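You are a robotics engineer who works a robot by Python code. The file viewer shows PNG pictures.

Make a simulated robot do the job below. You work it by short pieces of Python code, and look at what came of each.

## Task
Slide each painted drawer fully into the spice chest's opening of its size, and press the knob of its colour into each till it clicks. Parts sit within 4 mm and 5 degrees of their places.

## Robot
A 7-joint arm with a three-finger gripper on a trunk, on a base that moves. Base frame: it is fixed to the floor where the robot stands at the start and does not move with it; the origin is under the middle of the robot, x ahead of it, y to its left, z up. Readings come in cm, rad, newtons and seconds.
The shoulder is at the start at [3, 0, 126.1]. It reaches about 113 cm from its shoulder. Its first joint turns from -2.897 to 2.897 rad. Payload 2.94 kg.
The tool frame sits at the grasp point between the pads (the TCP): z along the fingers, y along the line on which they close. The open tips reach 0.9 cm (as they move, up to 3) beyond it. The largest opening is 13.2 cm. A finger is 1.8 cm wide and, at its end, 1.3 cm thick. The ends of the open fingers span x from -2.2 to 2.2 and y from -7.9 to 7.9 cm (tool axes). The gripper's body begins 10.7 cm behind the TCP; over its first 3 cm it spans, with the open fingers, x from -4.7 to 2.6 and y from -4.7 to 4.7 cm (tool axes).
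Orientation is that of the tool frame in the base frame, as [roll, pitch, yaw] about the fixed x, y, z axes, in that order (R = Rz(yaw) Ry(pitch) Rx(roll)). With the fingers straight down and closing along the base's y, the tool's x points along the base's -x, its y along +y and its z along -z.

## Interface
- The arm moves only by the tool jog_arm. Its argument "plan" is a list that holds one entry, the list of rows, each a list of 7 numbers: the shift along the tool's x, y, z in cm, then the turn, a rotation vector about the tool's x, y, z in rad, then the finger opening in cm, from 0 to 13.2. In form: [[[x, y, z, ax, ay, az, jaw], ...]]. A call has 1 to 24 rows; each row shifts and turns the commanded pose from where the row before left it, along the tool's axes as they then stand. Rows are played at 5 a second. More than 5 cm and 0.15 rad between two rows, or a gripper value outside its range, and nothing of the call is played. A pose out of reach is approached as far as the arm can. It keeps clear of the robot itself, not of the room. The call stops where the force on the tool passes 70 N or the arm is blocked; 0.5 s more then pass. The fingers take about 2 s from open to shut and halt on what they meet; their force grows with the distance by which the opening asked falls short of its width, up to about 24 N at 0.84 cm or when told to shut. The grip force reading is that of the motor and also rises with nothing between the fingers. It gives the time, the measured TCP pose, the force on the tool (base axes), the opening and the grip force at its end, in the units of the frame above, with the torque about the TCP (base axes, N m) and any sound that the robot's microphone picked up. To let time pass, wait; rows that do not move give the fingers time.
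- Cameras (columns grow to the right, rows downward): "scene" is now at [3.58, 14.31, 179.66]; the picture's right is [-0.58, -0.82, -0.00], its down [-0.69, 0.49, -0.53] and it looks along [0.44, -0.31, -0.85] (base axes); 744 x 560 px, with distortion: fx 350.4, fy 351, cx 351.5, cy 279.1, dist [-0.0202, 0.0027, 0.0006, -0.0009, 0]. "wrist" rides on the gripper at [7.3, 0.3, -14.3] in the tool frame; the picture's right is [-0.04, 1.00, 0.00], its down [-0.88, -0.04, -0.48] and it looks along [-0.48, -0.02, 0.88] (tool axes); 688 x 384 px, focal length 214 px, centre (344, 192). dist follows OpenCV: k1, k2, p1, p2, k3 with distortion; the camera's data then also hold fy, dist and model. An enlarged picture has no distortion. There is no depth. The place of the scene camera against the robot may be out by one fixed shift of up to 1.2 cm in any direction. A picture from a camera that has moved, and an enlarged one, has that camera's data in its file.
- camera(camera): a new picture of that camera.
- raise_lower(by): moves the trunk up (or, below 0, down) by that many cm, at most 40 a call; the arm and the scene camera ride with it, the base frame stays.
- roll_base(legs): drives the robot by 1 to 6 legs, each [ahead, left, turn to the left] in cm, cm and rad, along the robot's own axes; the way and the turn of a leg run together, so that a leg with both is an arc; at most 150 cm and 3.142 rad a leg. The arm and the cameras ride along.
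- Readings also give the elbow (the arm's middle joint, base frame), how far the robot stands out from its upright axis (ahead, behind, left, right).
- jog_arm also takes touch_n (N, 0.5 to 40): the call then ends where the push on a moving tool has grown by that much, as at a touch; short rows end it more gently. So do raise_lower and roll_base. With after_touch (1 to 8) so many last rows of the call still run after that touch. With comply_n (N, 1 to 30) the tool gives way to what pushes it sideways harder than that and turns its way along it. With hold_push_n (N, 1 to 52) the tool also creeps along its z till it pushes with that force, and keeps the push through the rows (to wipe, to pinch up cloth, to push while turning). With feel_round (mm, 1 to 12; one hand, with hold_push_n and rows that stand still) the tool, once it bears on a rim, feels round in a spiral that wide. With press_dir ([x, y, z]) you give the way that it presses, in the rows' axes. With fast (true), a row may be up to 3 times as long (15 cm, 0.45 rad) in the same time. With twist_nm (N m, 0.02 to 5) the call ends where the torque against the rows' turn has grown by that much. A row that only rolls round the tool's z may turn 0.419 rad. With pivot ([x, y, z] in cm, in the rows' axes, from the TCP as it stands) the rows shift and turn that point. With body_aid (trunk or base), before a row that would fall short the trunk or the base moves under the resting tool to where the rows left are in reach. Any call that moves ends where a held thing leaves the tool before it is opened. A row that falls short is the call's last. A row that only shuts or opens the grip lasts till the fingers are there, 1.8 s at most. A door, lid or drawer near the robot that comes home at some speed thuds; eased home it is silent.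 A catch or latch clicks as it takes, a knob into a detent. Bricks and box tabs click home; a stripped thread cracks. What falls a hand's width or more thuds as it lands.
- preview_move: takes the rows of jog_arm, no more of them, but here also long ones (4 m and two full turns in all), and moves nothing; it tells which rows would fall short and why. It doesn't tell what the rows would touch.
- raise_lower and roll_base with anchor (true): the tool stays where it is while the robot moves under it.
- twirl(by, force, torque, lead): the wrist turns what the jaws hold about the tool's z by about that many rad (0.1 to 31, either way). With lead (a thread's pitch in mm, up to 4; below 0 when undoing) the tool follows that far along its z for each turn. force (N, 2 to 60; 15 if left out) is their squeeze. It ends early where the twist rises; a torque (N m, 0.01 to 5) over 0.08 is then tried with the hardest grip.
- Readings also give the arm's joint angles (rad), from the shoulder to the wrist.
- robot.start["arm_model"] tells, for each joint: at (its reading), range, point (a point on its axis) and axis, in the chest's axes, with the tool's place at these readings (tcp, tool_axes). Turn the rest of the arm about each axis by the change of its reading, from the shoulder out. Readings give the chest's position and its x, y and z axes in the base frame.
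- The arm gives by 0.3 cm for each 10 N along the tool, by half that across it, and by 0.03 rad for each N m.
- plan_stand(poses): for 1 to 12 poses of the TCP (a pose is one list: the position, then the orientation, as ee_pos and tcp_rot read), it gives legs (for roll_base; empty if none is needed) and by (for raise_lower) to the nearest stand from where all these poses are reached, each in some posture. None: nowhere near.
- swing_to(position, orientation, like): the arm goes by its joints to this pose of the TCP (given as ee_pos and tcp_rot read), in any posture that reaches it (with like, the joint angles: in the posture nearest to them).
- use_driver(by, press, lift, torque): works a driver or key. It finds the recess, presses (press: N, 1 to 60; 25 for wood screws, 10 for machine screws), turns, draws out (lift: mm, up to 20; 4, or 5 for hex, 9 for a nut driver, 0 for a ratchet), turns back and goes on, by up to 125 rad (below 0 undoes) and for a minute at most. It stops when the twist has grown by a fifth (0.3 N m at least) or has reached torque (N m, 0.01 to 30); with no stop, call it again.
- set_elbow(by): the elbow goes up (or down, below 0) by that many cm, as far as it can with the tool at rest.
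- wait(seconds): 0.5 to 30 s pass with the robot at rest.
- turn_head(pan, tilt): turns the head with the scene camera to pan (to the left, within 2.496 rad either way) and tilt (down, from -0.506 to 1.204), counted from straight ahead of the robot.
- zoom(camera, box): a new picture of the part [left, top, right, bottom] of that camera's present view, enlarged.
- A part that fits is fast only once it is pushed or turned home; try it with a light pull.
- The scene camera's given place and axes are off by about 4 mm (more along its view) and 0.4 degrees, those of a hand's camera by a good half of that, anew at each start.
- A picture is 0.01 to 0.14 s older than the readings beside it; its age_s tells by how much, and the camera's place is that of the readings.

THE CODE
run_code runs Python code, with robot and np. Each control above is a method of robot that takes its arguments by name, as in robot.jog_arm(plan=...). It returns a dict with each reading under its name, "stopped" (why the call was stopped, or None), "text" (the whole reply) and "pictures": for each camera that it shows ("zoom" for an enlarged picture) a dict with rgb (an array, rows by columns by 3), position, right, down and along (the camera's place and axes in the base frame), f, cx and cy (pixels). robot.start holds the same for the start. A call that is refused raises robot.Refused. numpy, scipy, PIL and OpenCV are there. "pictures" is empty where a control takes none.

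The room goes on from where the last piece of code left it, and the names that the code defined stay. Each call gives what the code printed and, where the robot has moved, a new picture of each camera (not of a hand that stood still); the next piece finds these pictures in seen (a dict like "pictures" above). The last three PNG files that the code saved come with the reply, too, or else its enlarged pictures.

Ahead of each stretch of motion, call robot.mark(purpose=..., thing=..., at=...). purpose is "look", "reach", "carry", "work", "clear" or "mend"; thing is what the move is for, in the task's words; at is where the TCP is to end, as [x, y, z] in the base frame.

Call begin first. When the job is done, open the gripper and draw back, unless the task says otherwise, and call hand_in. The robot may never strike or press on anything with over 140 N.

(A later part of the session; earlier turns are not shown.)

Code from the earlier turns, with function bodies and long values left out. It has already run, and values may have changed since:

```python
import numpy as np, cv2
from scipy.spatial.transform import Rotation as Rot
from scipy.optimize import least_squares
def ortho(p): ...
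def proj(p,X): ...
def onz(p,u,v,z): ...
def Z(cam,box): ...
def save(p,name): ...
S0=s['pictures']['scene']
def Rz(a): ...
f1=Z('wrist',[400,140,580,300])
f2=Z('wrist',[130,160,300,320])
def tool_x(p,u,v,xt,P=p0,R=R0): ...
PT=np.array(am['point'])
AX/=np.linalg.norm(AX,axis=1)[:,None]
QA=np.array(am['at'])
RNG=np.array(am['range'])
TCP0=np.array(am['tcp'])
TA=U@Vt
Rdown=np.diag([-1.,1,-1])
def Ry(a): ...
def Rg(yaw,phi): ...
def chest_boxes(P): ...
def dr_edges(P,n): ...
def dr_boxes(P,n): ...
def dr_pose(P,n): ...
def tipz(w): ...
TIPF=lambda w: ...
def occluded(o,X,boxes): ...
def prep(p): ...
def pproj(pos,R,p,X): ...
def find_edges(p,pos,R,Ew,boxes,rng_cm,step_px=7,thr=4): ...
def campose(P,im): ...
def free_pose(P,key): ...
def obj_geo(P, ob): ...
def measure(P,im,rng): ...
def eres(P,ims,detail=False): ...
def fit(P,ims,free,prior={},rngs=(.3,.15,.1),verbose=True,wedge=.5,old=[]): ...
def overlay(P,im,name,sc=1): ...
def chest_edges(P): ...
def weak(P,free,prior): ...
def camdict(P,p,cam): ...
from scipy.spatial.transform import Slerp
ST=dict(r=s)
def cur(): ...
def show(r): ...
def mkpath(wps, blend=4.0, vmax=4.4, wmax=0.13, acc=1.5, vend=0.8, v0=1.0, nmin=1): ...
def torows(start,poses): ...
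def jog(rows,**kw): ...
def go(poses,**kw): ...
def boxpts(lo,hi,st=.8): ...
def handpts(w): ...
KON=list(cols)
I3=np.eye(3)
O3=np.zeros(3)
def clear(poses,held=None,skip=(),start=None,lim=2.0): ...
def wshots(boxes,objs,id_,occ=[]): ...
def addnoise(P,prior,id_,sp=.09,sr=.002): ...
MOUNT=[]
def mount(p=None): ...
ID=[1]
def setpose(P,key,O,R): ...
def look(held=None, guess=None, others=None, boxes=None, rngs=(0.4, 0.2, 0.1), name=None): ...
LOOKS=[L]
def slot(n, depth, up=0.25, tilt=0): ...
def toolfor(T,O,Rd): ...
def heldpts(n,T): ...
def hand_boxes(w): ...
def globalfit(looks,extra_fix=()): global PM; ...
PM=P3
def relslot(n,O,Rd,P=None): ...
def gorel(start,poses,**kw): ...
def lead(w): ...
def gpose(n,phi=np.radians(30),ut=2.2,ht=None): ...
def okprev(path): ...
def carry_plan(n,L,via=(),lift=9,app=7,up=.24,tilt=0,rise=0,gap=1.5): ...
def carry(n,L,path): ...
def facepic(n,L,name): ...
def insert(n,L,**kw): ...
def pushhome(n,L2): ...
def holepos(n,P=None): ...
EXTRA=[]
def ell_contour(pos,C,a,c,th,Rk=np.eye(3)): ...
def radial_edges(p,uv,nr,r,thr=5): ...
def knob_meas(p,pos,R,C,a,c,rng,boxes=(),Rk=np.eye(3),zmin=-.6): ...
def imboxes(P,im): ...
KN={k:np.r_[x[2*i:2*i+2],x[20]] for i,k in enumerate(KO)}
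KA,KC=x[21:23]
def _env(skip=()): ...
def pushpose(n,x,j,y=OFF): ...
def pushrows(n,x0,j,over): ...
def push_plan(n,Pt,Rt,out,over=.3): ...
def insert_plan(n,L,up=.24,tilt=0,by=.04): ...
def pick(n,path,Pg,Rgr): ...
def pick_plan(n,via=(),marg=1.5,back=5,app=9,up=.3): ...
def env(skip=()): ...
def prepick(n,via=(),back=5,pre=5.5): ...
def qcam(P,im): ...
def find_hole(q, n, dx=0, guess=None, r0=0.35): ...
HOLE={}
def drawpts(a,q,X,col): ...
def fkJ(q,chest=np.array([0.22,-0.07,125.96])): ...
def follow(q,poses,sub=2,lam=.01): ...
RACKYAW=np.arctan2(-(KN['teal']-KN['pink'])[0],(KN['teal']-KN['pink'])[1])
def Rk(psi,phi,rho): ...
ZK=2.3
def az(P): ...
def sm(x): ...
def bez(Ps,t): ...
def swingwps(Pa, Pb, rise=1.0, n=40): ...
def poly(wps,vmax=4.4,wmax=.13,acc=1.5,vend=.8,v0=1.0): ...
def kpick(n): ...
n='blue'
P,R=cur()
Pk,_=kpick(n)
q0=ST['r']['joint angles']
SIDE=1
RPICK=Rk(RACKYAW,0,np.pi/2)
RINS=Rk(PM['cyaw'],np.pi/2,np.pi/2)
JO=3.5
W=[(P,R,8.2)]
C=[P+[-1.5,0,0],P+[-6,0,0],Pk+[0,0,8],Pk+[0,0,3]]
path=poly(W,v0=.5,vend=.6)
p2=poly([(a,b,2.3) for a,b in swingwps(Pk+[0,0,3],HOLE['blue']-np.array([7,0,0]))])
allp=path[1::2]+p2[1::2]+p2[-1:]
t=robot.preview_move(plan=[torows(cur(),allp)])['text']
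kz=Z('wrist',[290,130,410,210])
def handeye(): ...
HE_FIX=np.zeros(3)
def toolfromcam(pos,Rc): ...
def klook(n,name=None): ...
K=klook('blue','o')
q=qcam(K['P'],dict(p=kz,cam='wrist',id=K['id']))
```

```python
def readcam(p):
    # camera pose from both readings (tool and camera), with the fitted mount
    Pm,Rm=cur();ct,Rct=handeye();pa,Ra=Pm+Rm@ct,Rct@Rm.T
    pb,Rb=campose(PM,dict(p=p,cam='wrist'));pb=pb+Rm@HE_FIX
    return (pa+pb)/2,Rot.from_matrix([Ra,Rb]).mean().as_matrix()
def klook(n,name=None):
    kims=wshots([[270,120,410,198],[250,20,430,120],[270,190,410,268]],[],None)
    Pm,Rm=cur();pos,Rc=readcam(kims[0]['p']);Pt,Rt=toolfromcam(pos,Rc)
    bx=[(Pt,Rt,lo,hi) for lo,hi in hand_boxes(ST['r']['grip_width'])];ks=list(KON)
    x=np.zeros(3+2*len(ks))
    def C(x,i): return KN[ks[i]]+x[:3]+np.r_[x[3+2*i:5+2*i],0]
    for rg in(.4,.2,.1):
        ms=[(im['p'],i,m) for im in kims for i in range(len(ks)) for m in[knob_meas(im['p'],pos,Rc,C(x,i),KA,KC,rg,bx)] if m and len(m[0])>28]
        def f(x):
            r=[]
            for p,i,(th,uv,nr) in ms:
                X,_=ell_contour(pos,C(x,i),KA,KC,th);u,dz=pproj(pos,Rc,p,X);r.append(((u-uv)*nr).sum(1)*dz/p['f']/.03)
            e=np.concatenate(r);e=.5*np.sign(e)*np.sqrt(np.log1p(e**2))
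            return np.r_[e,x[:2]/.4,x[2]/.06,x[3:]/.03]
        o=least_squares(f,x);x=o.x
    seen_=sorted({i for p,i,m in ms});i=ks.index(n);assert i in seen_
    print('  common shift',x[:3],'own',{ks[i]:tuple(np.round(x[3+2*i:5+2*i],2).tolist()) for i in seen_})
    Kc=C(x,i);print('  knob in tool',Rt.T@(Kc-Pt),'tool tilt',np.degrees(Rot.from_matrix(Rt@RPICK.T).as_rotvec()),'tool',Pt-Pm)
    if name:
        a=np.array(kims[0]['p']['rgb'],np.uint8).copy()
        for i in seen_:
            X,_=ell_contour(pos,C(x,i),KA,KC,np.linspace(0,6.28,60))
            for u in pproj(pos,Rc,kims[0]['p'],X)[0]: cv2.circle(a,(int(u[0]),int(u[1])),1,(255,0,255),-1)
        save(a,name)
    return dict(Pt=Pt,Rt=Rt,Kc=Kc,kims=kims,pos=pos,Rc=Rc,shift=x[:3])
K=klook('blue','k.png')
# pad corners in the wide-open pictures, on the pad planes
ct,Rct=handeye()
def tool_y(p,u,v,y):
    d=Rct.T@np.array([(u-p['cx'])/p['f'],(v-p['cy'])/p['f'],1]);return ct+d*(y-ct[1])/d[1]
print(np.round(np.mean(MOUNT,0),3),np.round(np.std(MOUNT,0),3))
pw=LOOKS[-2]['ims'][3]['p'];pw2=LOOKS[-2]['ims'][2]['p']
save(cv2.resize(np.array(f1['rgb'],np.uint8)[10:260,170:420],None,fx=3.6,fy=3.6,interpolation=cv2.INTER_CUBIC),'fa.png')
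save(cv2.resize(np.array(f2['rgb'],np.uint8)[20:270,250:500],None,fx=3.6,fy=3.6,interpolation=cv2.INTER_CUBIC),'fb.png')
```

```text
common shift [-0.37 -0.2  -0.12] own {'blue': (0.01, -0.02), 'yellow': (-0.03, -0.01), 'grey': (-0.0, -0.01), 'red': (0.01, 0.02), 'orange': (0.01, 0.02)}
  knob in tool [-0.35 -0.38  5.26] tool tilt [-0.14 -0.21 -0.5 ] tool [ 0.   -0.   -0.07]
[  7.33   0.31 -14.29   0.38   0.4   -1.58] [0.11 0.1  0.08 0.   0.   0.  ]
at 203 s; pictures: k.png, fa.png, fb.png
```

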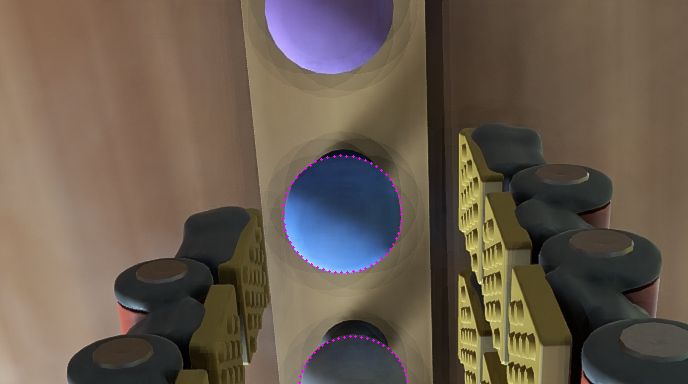

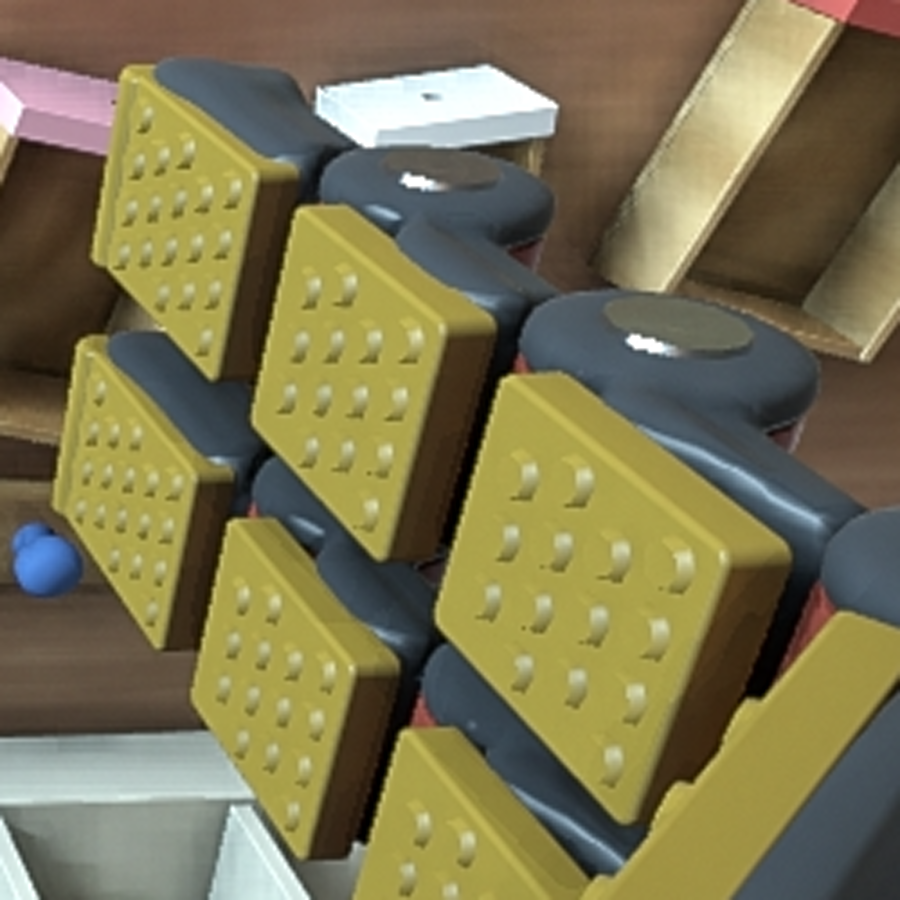

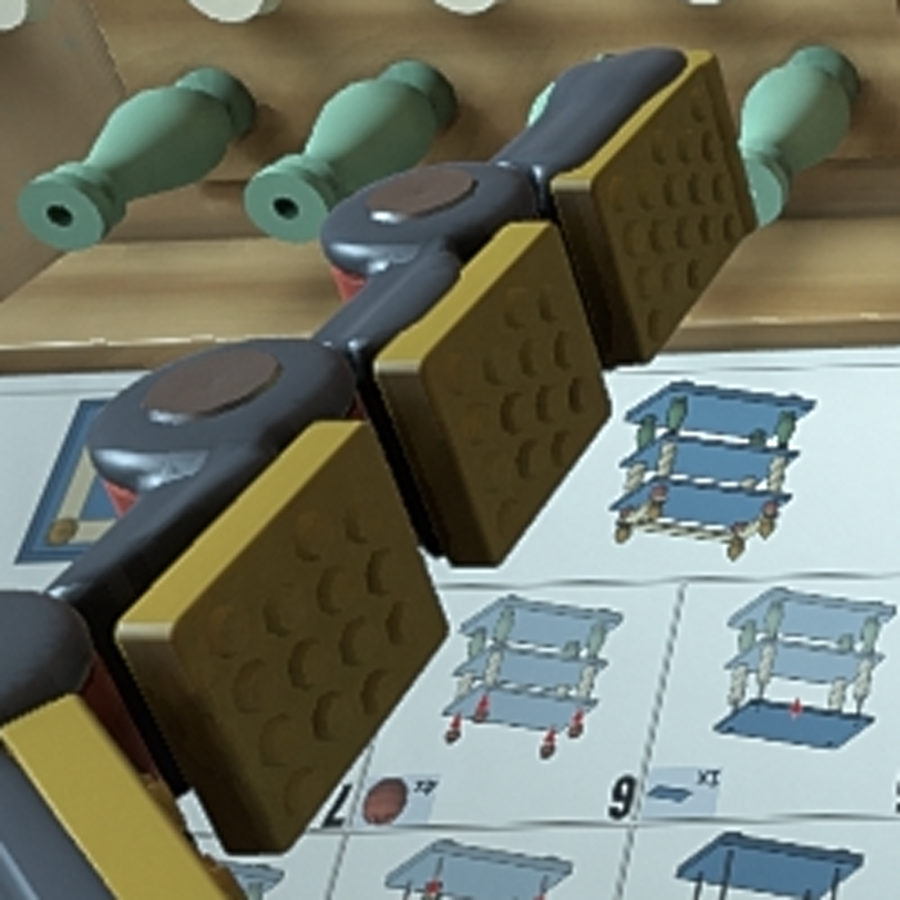

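```python
pa=[(1.3,0,[(126,72),(95,258),(260,178),(214,376)]),(-1.3,0,[(80,341),(54,505),(200,478),(162,644)]),(1.3,1,[(298,213),(252,412),(441,331),(382,556)]),(-1.3,1,[(231,525),(192,692),(357,671),(305,853)]),(1.3,2,[(503,380),(436,610),(730,560),(628,820)])]
pb=[(0,0,[(712,55),(756,226),(590,182),(645,362)]),(0,1,[(551,226),(610,412),(418,368),(493,565)]),(0,2,[(363,425),(447,635),(170,630),(280,850)])]
ct,Rct=handeye()
def f(x,fixrot=.002):
    c=x[:3];Rr=Rot.from_rotvec(x[3:6]).as_matrix()@Rct;Y,hw,xc=x[6:9];zz=x[9:15];r=[]
    for lst,p,off,sg in((pa,f1,(170,10),1),(pb,f2,(250,20),-1)):
        for x0,k,uv in lst:
            x0=np.sign(x0)*xc;X=np.array([[x0+hw,sg*Y,zz[2*k]],[x0-hw,sg*Y,zz[2*k]],[x0+hw,sg*Y,zz[2*k+1]],[x0-hw,sg*Y,zz[2*k+1]]])
            r+=list(((pproj(c,Rr,p,X)[0]-(np.array(uv)/3.6+off))/.8).ravel())
    return np.r_[r,x[3:6]/fixrot,(Y-6.66)/.05,(xc-1.3)/.03,(zz[0]-.85)/.1]
o=least_squares(f,np.r_[ct,0,0,0,6.6,.9,1.3,.8,-1.7,-2.5,-4.3,-5,-7],loss='soft_l1');sd=np.sqrt(np.diag(np.linalg.inv(o.jac.T@o.jac)))
print(o.x[:3],sd[:3],np.degrees(o.x[3:6]),o.x[6:],np.sqrt(np.mean(o.fun**2)),ct)
```

```text
[  7.06   0.31 -14.61] [0.06 0.04 0.16] [-1.1  -0.11  0.  ] [ 6.67  0.82  1.27  0.85 -1.74 -2.43 -4.39 -5.08 -7.01] 1.7993760540424155 [  7.15   0.38 -14.33]
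at 203 s; pictures: none, as the robot has not moved
```

```python
dlt=np.array([.2,0,-.1]);ct,Rct=handeye();dw=Rg(0,np.radians(30))@dlt;print(dw)
PM_old=dict(PM)
for j_,v in enumerate(Rct@dlt): PM[f'cw{3+j_}']+=v
for k,v in zip(('cx','cy','cz'),dw): PM[k]+=v
for j_,v in enumerate(ortho(S0)@dw): PM[f'cs{3+j_}']+=v
for k in KN: KN[k]=KN[k]+dw
for k in HOLE: HOLE[k]=HOLE[k]+dw
print(handeye()[0])
K=klook('blue')
ZK=2.15
def kgrasp(n,K,off=np.zeros(3)):
    Pg=K['Kc']-RPICK@(np.array([0,.03,ZK])+off)
    path=mkpath([(K['Pt'],K['Rt'],JO),(Pg+[0,0,1.6],RPICK,JO,.8),(Pg,RPICK,JO)],vmax=1.2,v0=.7,vend=.4,acc=.6)
    return path,Pg
path,Pg=kgrasp('blue',K);clear(path,lim=1);print(Pg)
r=gorel((K['Pt'],K['Rt']),path)
K2=klook('blue','k.png')
```

```text
[-0.22  0.   -0.01]
[  7.35   0.38 -14.43]
  common shift [-0.13 -0.02 -0.05] own {'blue': (0.01, -0.02), 'yellow': (-0.03, 0.0), 'grey': (0.0, -0.01), 'red': (0.01, 0.01), 'orange': (0.01, 0.02)}
  knob in tool [-0.17 -0.38  5.2 ] tool tilt [-0.14 -0.21 -0.5 ] tool [ 0.   -0.   -0.07]
rows 4 clearance {('hand', 'k_blue'): (0.41, 2.0), ('hand', 'k_grey'): (0.74, 3.0), ('hand', 'k_purple'): (0.86, 3.0), ('hand', 'rack'): (0.87, 3.0)}
[ 56.27 -19.03  92.58]
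t 204.2 pos [56.3, -19.08, 92.69] rot [3.138, 0.0, 1.507] F [-0.4, 1.4, -0.2] T [0.01, -0.03, -0.01] w 3.46 gf 0.1 q [0.347, 0.819, -0.084, 1.96, 0.003, 0.44, 1.286] stop None
    ["joints allow a turn about the tool's z of: [1.745, -4.189]"]
  common shift [-0.1  -0.09 -0.02] own {'blue': (0.01, -0.02), 'yellow': (-0.02, 0.01), 'grey': (0.0, 0.0), 'orange': (0.0, 0.01)}
  knob in tool [ 0.05 -0.09  2.19] tool tilt [-0.05 -0.21 -0.02] tool [ 0.12 -0.07 -0.03]
at 204 s; pictures: scene, wrist, k.png
```

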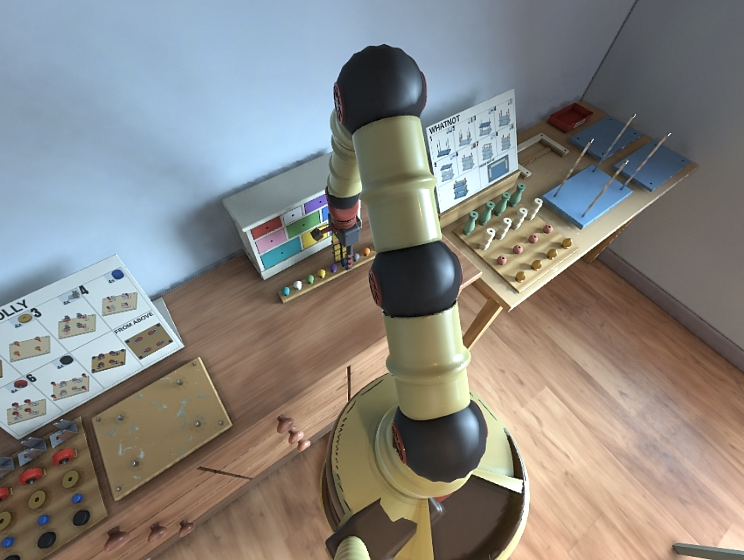

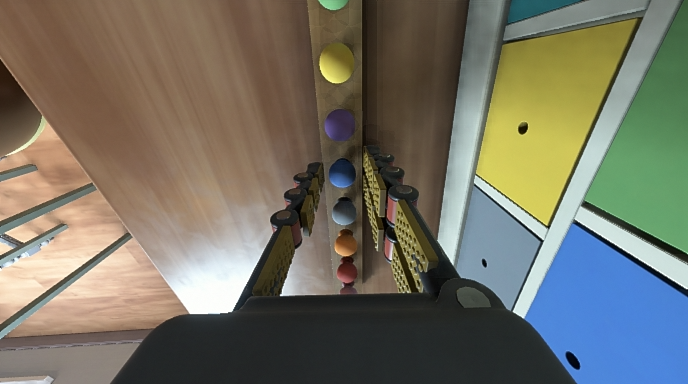

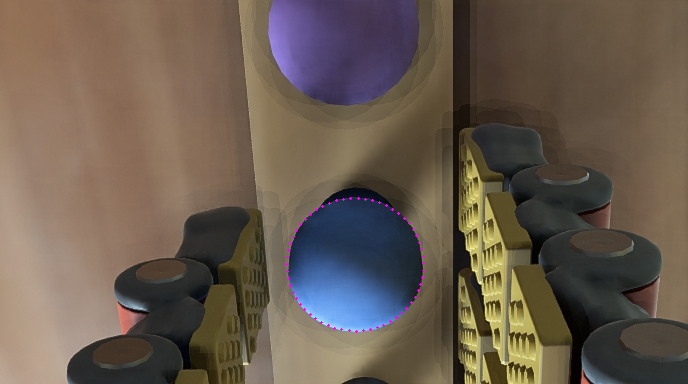

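```python
r=jog([[.04,-.13,0,0,0,0,2.9],[0,0,0,0,0,0,1.3]])
K3=klook('blue','k.png')
zb=Z('scene',[322,235,372,275]);save(zb,'zb.png')
kz_grip=Z('wrist',[312,150,372,196]);save(kz_grip,'kz.png')
```

```text
t 205.2 pos [56.26, -19.02, 92.49] rot [3.14, 0.0, 1.507] F [0.1, 0.7, 0.1] T [-0.02, 0.03, 0.03] w 2.21 gf 20.1 q [0.346, 0.817, -0.082, 1.962, 0.003, 0.438, 1.286] stop None
    ["joints allow a turn about the tool's z of: [1.745, -4.189]"]
  common shift [-0.14 -0.1  -0.06] own {'blue': (-0.01, -0.03), 'yellow': (-0.03, 0.0), 'grey': (0.02, 0.01), 'orange': (0.02, 0.02)}
  knob in tool [-0.04  0.05  2.12] tool tilt [-0.01 -0.1   0.06] tool [-0.05 -0.06  0.05]
at 205 s; pictures: scene, wrist, k.png, zb.png, kz.png
```

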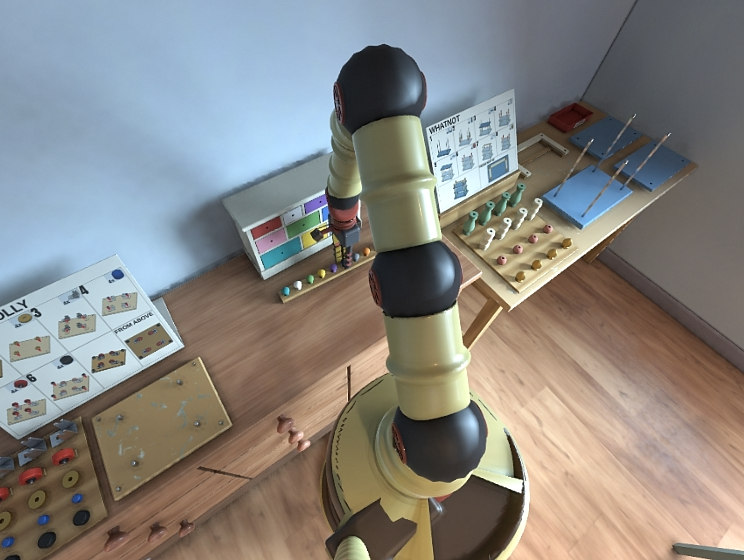

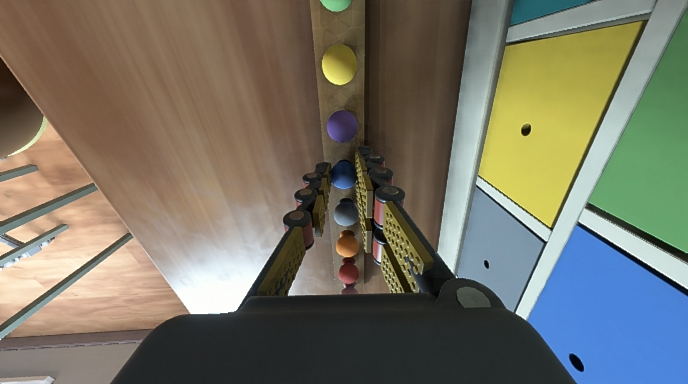

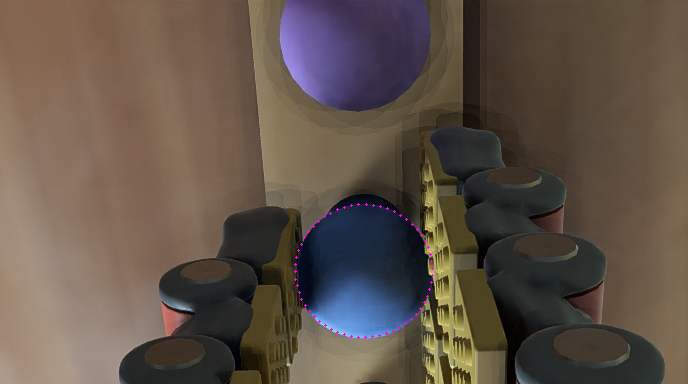

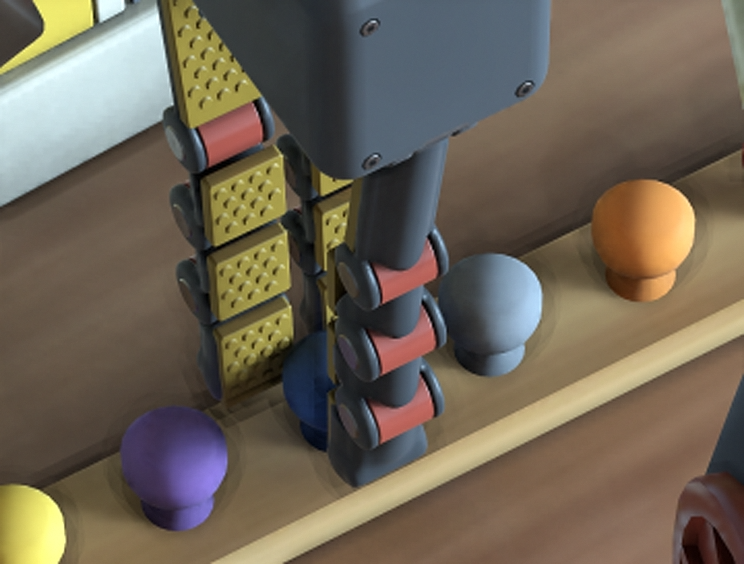

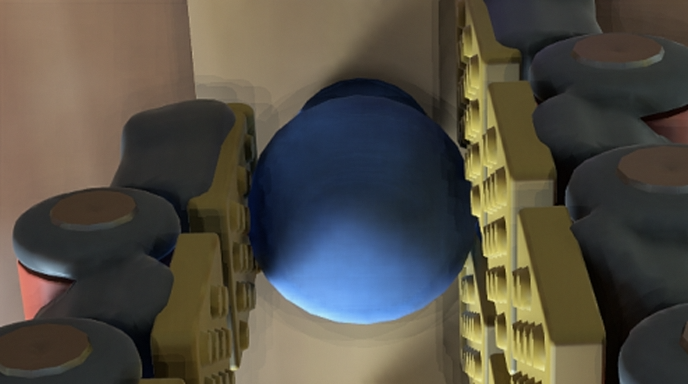

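```python
JG=1.0;PRE=7.3
KPTS=np.vstack([boxpts((-1.15,-1.15,1.2),(1.15,1.15,3.0)),boxpts((-.75,-.75,3.0),(.75,.75,3.8)),boxpts((-.35,-.35,3.8),(.35,.35,5.0))])
def kcarry_plan(n,rise=1.0):
    P,R=cur();Pi=HOLE[n]-RINS@np.array([0,.05,PRE])
    W=[(P,R,JG),(P+[0,0,.5],R,JG)]+[(a,b,JG) for a,b in swingwps(P+[0,0,2.2],Pi,rise)]
    path=poly(W,v0=.7,vend=.7,acc=1.3)
    c=clear(path[2:],held=(KPTS,2.2),skip=('k_'+n,),lim=1.6);return path,c
def kcarry(n,path):
    assert okprev(path)
    robot.mark(purpose='carry',thing=n+' knob',at=[float(v) for v in HOLE[n]-RINS@np.array([0,.05,3.8])])
    r=go(path);assert not r['stopped'] and abs(r['grip_width']-2.2)<.25
    KON.remove(n)
n='blue';path,c=kcarry_plan(n);print(follow(ST['r']['joint angles'],path)[::3]);print(np.array([p[0] for p in path]))
assert all(v[0]>.5 for v in c.values())
kcarry(n,path)
kz=Z('wrist',[312,140,372,196]);save(kz,'kz.png')
zb=Z('scene',[300,185,380,250]);save(zb,'zb.png')
```

```text
rows 16 clearance {}
[[ 0.34  0.83 -0.09  1.94  0.    0.46  1.29  0.  ]
 [ 0.35  0.69 -0.06  2.12  0.01  0.18  1.29  0.  ]
 [ 0.38  0.59  0.02  2.31 -0.   -0.36  1.32  0.  ]
 [ 0.43  0.62  0.12  2.38 -0.07 -0.93  1.4   0.  ]
 [ 0.62  0.76  0.2   2.3  -0.45 -1.36  1.49  0.  ]
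 [ 0.71  0.93  0.23  2.13 -0.71 -1.64  1.48  0.  ]]
[[ 56.26 -19.02  93.15]
 [ 56.25 -19.02  94.78]
 [ 56.17 -19.09  95.58]
 [ 56.05 -19.31  96.58]
 [ 55.95 -19.68  97.52]
 [ 55.87 -20.15  98.39]
 [ 55.84 -20.71  99.17]
 [ 55.86 -21.31  99.87]
 [ 55.94 -21.95 100.48]
 [ 56.11 -22.56 100.98]
 [ 56.34 -23.12 101.37]
 [ 56.64 -23.61 101.67]
 [ 57.01 -24.05 101.88]
 [ 57.48 -24.42 102.02]
 [ 58.01 -24.7  102.08]
 [ 58.49 -24.87 102.08]
 [ 59.14 -24.99 102.01]
 [ 59.79 -25.03 101.9 ]]
t 209.4 pos [59.73, -25.22, 102.0] rot [1.567, -0.003, 1.571] F [-0.3, 0.1, -1.2] T [-0.01, -0.03, -0.02] w 2.21 gf 19.6 q [0.702, 0.915, 0.297, 2.065, -0.707, -1.681, 1.485] stop None
    ["joints allow a turn about the tool's z of: [1.396, -4.538]"]
   off aim [-0.06 -0.19  0.1 ] [ 0.17 -0.22  0.02]
at 209 s; pictures: scene, wrist, kz.png, zb.png
```

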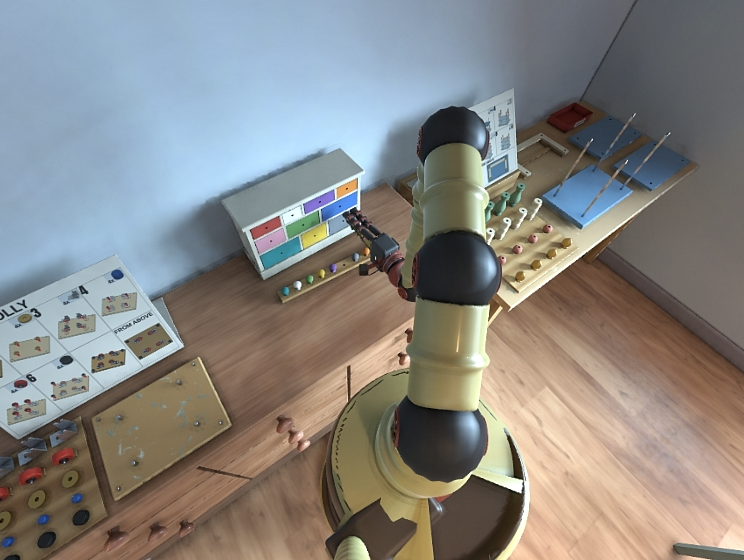

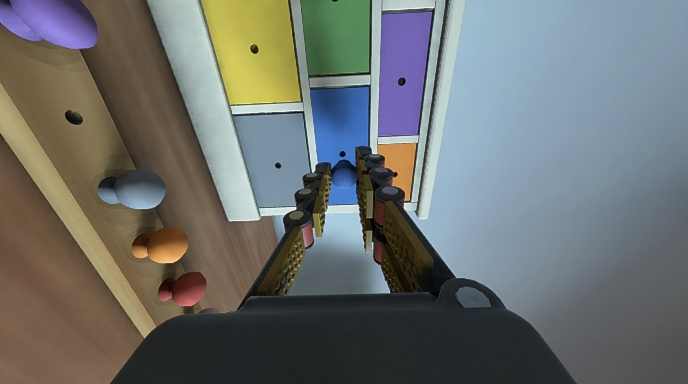

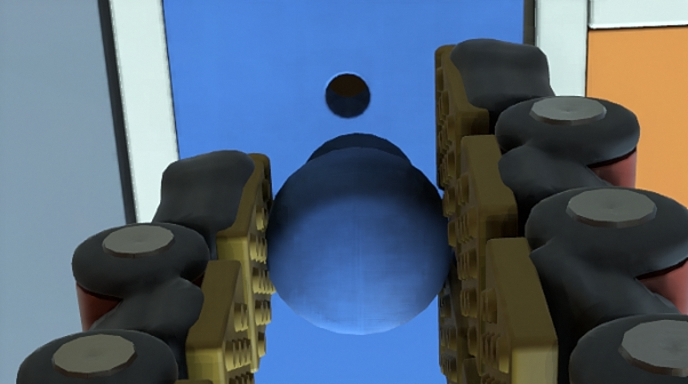

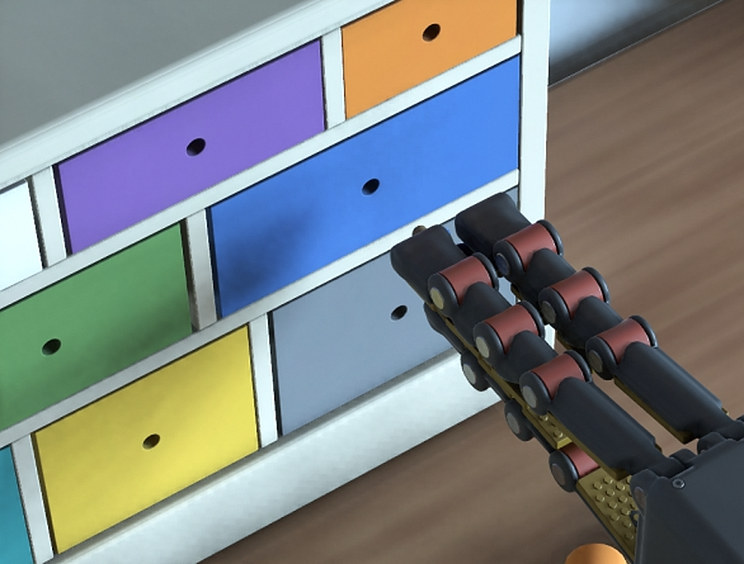

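```python
def knob_in_tool(p,z,n_=None):
    ct,Rct=handeye();x=np.array([0,.05]);bx=[(O3,I3,lo,hi) for lo,hi in [((-2.3,1.08,-6),(2.3,3,3)),((-1,-3,-6),(1,-1.05,3))]]
    for rg in(.25,.12,.07):
        th,uv,nr=knob_meas(p,ct,Rct,np.r_[x,z],KA,KC,rg,bx,Rk=np.diag([1,-1,-1.]))
        def f(x):
            X,_=ell_contour(ct,np.r_[x,z],KA,KC,th,np.diag([1,-1,-1.]));u,dz=pproj(ct,Rct,p,X);return ((u-uv)*nr).sum(1)*dz/p['f']/.02
        o=least_squares(f,x,loss='cauchy');x=o.x
    # the foot's rim, seen past the head
    an=np.radians(np.linspace(-42,42,15));y=x.copy()
    def rim(y): return np.c_[y[0]+RF*np.cos(an),y[1]+RF*np.sin(an),np.full(len(an),z+1.67)]
    for rg in(.09,.06):
        u,dz=pproj(ct,Rct,p,rim(y));c0,_=pproj(ct,Rct,p,np.array([[*y,z+1.67]]));nr2=(u-c0)/np.linalg.norm(u-c0,axis=1)[:,None]
        ok,e=radial_edges(p,u,nr2,rg*p['f']/dz.mean())
        o2=least_squares(lambda y:np.r_[(((pproj(ct,Rct,p,rim(y))[0]-e)*nr2).sum(1)*dz/p['f']/.02)[ok],(y-x)/.3],y,loss='cauchy');y=o2.x
    return x,y,len(th),np.median(np.abs(o.fun))*.02
RF=.77
print('in rack',knob_in_tool(kz_grip,2.12));print('now',knob_in_tool(kz,2.12))
def ilook(n,name=None):
    ID[0]+=1;i=ID[0];P=dict(PM);pr={};nk=addnoise(P,pr,i,.1,.0015)
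    ims=wshots([[200,0,480,156],[200,100,480,256]],['chest'],i)
    pz=Z('wrist',[300,135,384,199]);pos,Rc=readcam(pz);pos0,Rc0=campose(PM,dict(p=pz,cam='wrist'))
    for k,v in zip(nk,np.r_[Rot.from_matrix(Rc@Rc0.T).as_rotvec(),ortho(pz)@(pos-pos0)]): P[k]=v;pr[k]=(v,pr[k][1])
    P,sd=fit(P,ims,nk,pr,rngs=(.2,.1,.07),verbose=False,wedge=.25)
    q=qcam(P,dict(p=pz,cam='wrist',id=i));pos2,Rc2=campose(P,ims[0]);Pt,Rt=toolfromcam(pos2,Rc2);Pm,Rm=cur()
    h,rad,rs,sc=find_hole(q,n,guess=HOLE.get(n))
    hd,ft,nn,rr=knob_in_tool(pz,ZKN)
    print('  cam by picture - reading',pos2-pos,np.degrees(Rot.from_matrix(Rc2.T@Rc).as_rotvec()),'hole',h-holepos(n),'r',round(rad,3),round(rs,3))
    print('  hole in tool',Rt.T@(h-Pt),'head',hd,'foot',ft,nn,'tool tilt',np.degrees(Rot.from_matrix(Rt@RINS.T).as_rotvec()))
    if name:
        overlay(P,ims[0],name+'a.png',1.3);a=np.array(pz['rgb'],np.uint8).copy();an=np.linspace(0,6.28,24)
        drawpts(a,q,h+np.c_[0*an,rad*np.cos(an),rad*np.sin(an)],(255,0,255))
        ct,Rct=handeye();X,_=ell_contour(ct,np.r_[hd,ZKN],KA,KC,an);drawpts(a,q,X@Rt.T+Pt,(255,0,255));drawpts(a,q,np.c_[ft[0]+RF*np.cos(an),ft[1]+RF*np.sin(an),0*an+ZKN+1.67]@Rt.T+Pt,(0,255,0));save(a,name+'b.png')
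    return dict(P=P,Pt=Pt,Rt=Rt,h=h,hd=hd,ft=ft,id=i,pz=pz)
ZKN=2.12
I=ilook('blue','o')
# the peg's end, from the scene camera
Ps=dict(PM);im=dict(p=zb,cam='scene',objs=['chest'],hand=(*cur(),2.2));fr=[f'cs{i}' for i in range(6)]
Ps,_=fit(Ps,[im],fr,{k:(PM[k],.001 if i<3 else .1) for i,k in enumerate(fr)},rngs=(.2,.1))
q=qcam(Ps,im);print('peg end',I['Rt'].T@(onz(q,420,229,(I['Pt']+I['Rt']@[0,.3,5])[2])-I['Pt']))
print([proj(q,I['Pt']+I['Rt']@np.array([0,.05,z]))[0] for z in(4.5,5,5.5)])
save(Z('scene',[335,203,353,217]),'zc.png')
```

```text
in rack (array([-0.06,  0.05]), array([-0.  ,  0.06]), 37, np.float64(0.009800050424212343))
now (array([-0.06,  0.05]), array([-0.01,  0.06]), 36, np.float64(0.007295463710722567))
  cam by picture - reading [ 0.02  0.12 -0.03] [0.01 0.02 0.04] hole [-0.   -0.06  0.  ] r 0.351 0.003
  hole in tool [ 0.07 -0.11  7.38] head [-0.06  0.05] foot [-0.01  0.06] 37 tool tilt [ 0.24 -0.21  0.07]
n 381 med 0.67 in 0.96
peg end [-0.04  0.3   4.51]
[array([419.25, 234.93]), array([411.03, 225.98]), array([402.84, 217.08])]
at 209 s; pictures: oa.png, ob.png, zc.png
```

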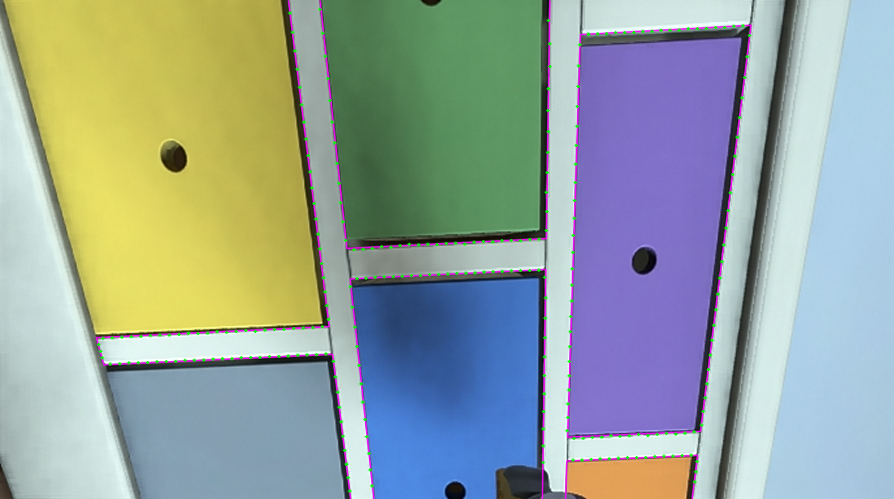

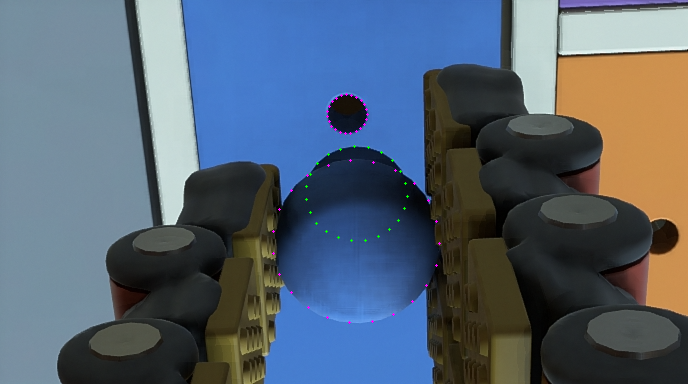

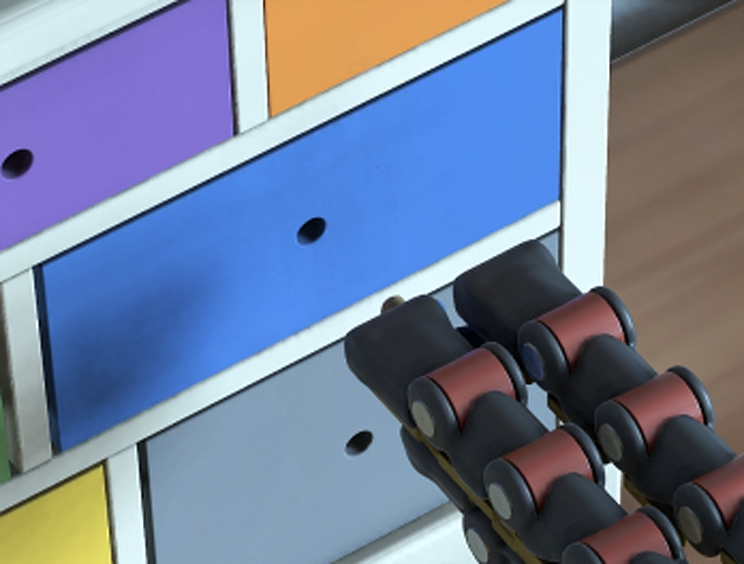

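```python
ZF=ZKN+1.67
def kapproach(n,I,endgap=-.05,tn=6):
    ax=np.r_[(I['hd']+I['ft'])/2,ZF];j=JG
    def at(g): return I['h']-RINS@(ax+[0,0,g]),RINS,j
    g0=(I['Rt'].T@(I['h']-I['Pt']))[2]-ZF
    gs=[g0-.7,(g0-.7+1.45)/2-.1,1.45,1.15]+list(np.arange(.93,endgap-.01,-.195))
    path=[at(g) for g in gs];a=path[0];path[0]=(a[0]*.7+.3*(I['Pt']+I['Rt'][:,2]*.7),a[1],j)
    r=gorel((I['Pt'],I['Rt']),path,touch_n=tn)
    P,R=cur();print('  foot gap by reading',round((I['h']-P)@R[:,2]-ZF,2),'hole in tool',R.T@(I['h']-P));return r
r=kapproach('blue',I)
print(r['text'])
kz=Z('wrist',[312,140,372,196]);save(kz,'kz.png');print(knob_in_tool(kz,ZKN))
zb=Z('scene',[322,192,362,222]);save(zb,'zb.png')
```

```text
t 211.9 pos [63.19, -25.11, 101.88] rot [1.569, 0.004, 1.57] F [-2.9, 0.3, 2.6] T [0.05, -0.09, 0.0] w 2.21 gf 19.6 q [0.646, 0.93, 0.278, 2.009, -0.648, -1.635, 1.52] stop None
    ["joints allow a turn about the tool's z of: [1.396, -4.538]"]
  foot gap by reading 0.11 hole in tool [0.1  0.05 3.9 ]
time_s: 211.9
ee_pos: [63.19, -25.11, 101.88]
tcp_rot: [1.569, 0.004, 1.57]
wrist_force: [-2.9, 0.3, 2.6]
ft_torque: [0.05, -0.09, 0.0]
grip_width: 2.21
gripper_force: 19.6
joint angles: [0.646, 0.93, 0.278, 2.009, -0.648, -1.635, 1.52]
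elbow: [34.97, -24.04, 143.66]
joints allow a turn about the tool's z of: [1.396, -4.538]
trunk travel left (down, up): [-32.5, 21.5]
robot x, y, heading: [-0.07, 0.09, -0.001]
stands out: [66.1, 27.0, 27.0, 33.4]
chest position: [0.43, -0.19, 126.06]
chest axes: [[1.0, 0.0, -0.0039], [0.0, 1.0, 0.0017], [0.0039, -0.0017, 1.0]]
head pan, tilt: [-0.614, 1.005]
(array([-0.06,  0.06]), array([-0.18,  0.04]), 36, np.float64(0.007765928811387727))
at 212 s; pictures: scene, wrist, kz.png, zb.png
```

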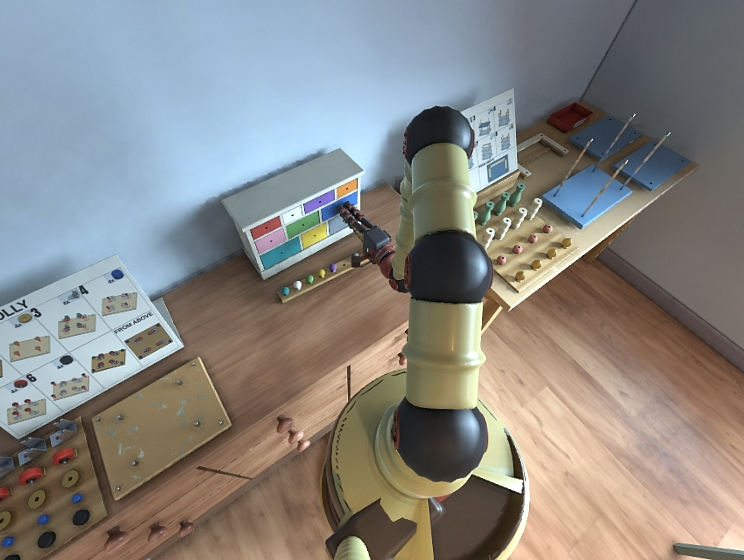

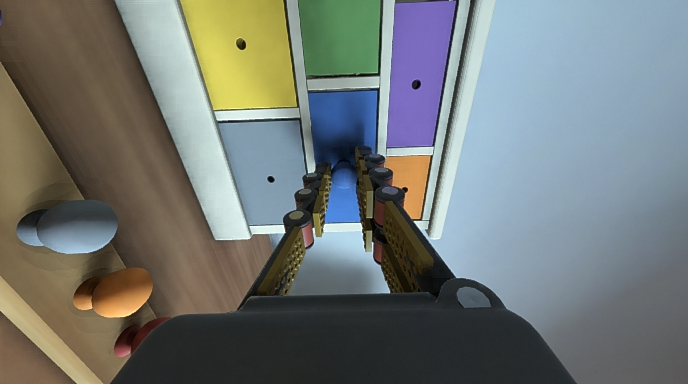

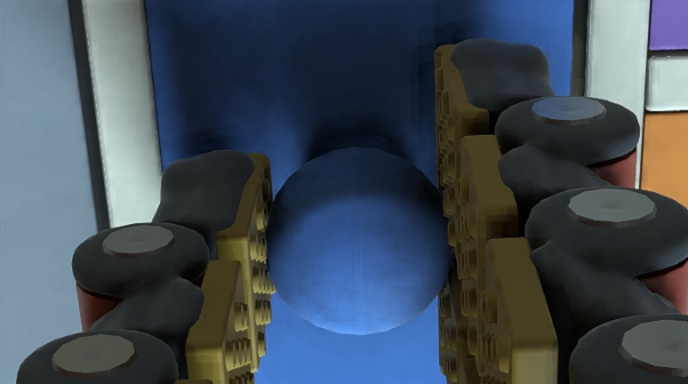

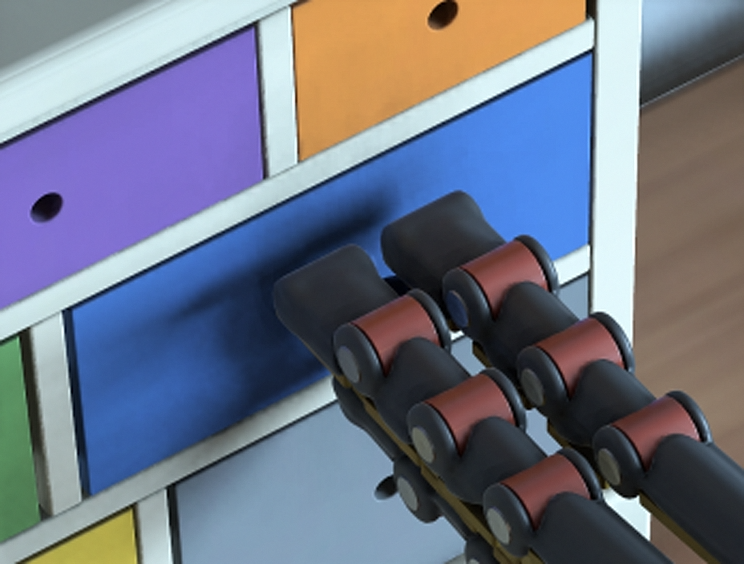

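```python
robot.mark(purpose='work',thing='blue knob',at=[float(v) for v in I['h']-RINS[:,2]*ZF])
r=jog([[0,0,.15,0,0,0,JG]]*4,touch_n=20)
P,R=cur();print('  foot gap by reading',round((I['h']-P)@R[:,2]-ZF,2))
kz=Z('wrist',[312,140,372,196]);save(kz,'kz.png');print(knob_in_tool(kz,ZKN))
```

```text
t 212.9 pos [63.36, -25.06, 101.83] rot [1.569, 0.004, 1.568] F [-12.9, -0.7, 4.9] T [-0.06, -0.11, 0.01] w 2.21 gf 19.8 q [0.641, 0.93, 0.276, 2.005, -0.639, -1.63, 1.524] stop None
    ["joints allow a turn about the tool's z of: [1.396, -4.538]", 'heard: snap']
  foot gap by reading -0.06
(array([-0.06,  0.06]), array([-0.08,  0.17]), 35, np.float64(0.008201161829410837))
at 213 s; pictures: scene, wrist, kz.png
```

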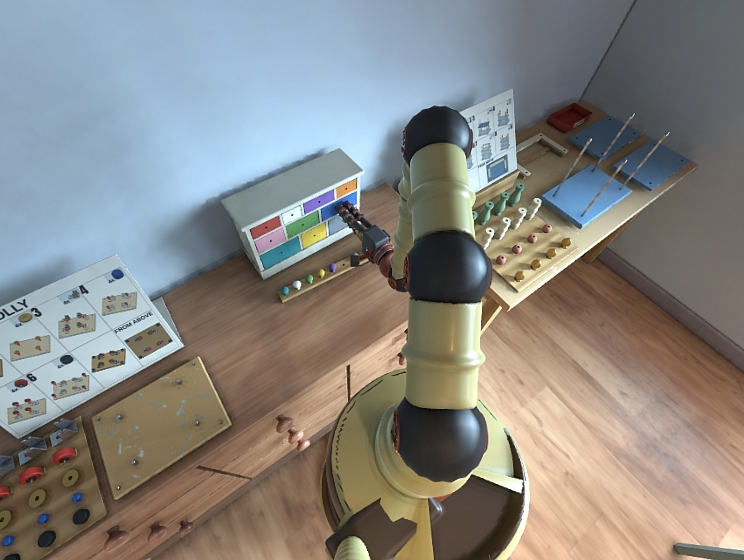

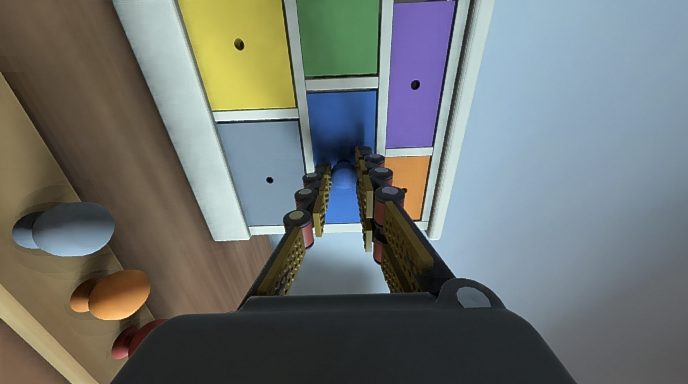

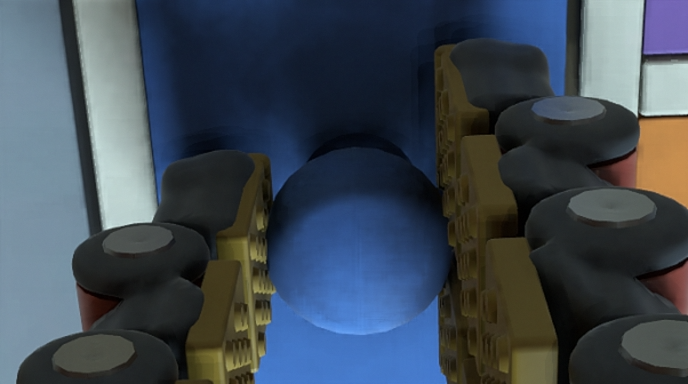

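```python
KDONE=[]
def krelease_plan(n,nxt,rise=1.0):
    # rows: ease the push off, open, then back and round to above the next knob
    P,R=cur();F=-ST['r']['wrist_force'][0]
    rows=[[0,0,-max(0,(F-2)*.03),0,0,0,JG],[0,0,0,0,0,0,3.15]]
    EXTRA.append(('in_'+n,HOLE[n],I3,(-2.6,-1.15,-1.15),(0,1.15,1.15)))
    Pb=P-R[:,2]*3.0;Pk=KN[nxt]+KSH+[0,0,ZK+3]
    sw=swingwps(Pk,Pb,rise)[::-1]
    W=[(P,R,3.15),(P-R[:,2]*1.0,R,3.15)]+[(a,b,3.15+(JO-3.15)*i/len(sw)) for i,(a,b) in enumerate(sw)]
    path=poly(W,v0=.7,vend=.7,acc=1.3);c=clear(path,lim=1.2)
    return rows,path,c
def krelease(n,nxt,rows,path):
    assert okprev(path) and len(rows)+len(path)<=24
    P,R=cur();allrows=rows+torows((P,R),path)
    robot.mark(purpose='clear',thing=n+' knob',at=[float(v) for v in path[1][0]])
    r=jog(allrows[:2]);assert not r['stopped']
    robot.mark(purpose='reach',thing=nxt+' knob',at=[float(v) for v in KN[nxt]+KSH+[0,0,ZK]])
    r=jog(allrows[2:]);assert not r['stopped'];KDONE.append(n)
KSH=np.array([-.12,-.08,-.04]);HOLE['blue']=I['h']
rows,path,c=krelease_plan('blue','orange');print(follow(ST['r']['joint angles'],path)[::3])
assert all(v[0]>.3 for v in c.values())
krelease('blue','orange',rows,path)
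n='orange';K=klook(n,'k.png')
zb=Z('scene',[300,175,380,245]);save(zb,'zb.png')
```

```text
rows 18 clearance {('hand', 'in_blue'): (0.32, 0.3)}
[[ 0.65  0.94  0.28  2.   -0.65 -1.63  1.52  0.  ]
 [ 0.69  0.81  0.28  2.16 -0.63 -1.48  1.51  0.  ]
 [ 0.55  0.64  0.22  2.3  -0.25 -1.11  1.46  0.  ]
 [ 0.46  0.56  0.11  2.29 -0.   -0.57  1.28  0.  ]
 [ 0.47  0.62  0.01  2.12 -0.01  0.01  1.21  0.02]
 [ 0.48  0.77 -0.06  1.91  0.    0.46  1.16  0.  ]]
t 214.2 pos [63.62, -24.93, 101.91] rot [1.569, 0.004, 1.568] F [-0.2, -0.3, -0.7] T [0.0, -0.01, -0.02] w 3.19 gf 0.1 q [0.639, 0.929, 0.276, 2.005, -0.639, -1.632, 1.525] stop None
    ["joints allow a turn about the tool's z of: [1.396, -4.538]"]
t 218.3 pos [56.16, -27.03, 95.65] rot [-3.141, -0.002, 1.505] F [0.3, -0.5, -0.6] T [0.0, 0.01, -0.02] w 3.32 gf 0.1 q [0.473, 0.768, -0.023, 1.843, 0.003, 0.552, 1.159] stop None
    ["joints allow a turn about the tool's z of: [1.745, -4.189]"]
  common shift [-0.08 -0.12 -0.02] own {'red': (0.0, -0.01), 'pink': (-0.0, 0.02), 'orange': (-0.0, -0.01)}
  knob in tool [-0.06 -0.27  5.21] tool tilt [ 0.1   0.04 -0.05] tool [-0.04 -0.06  0.02]
at 218 s; pictures: scene, wrist, k.png, zb.png
```

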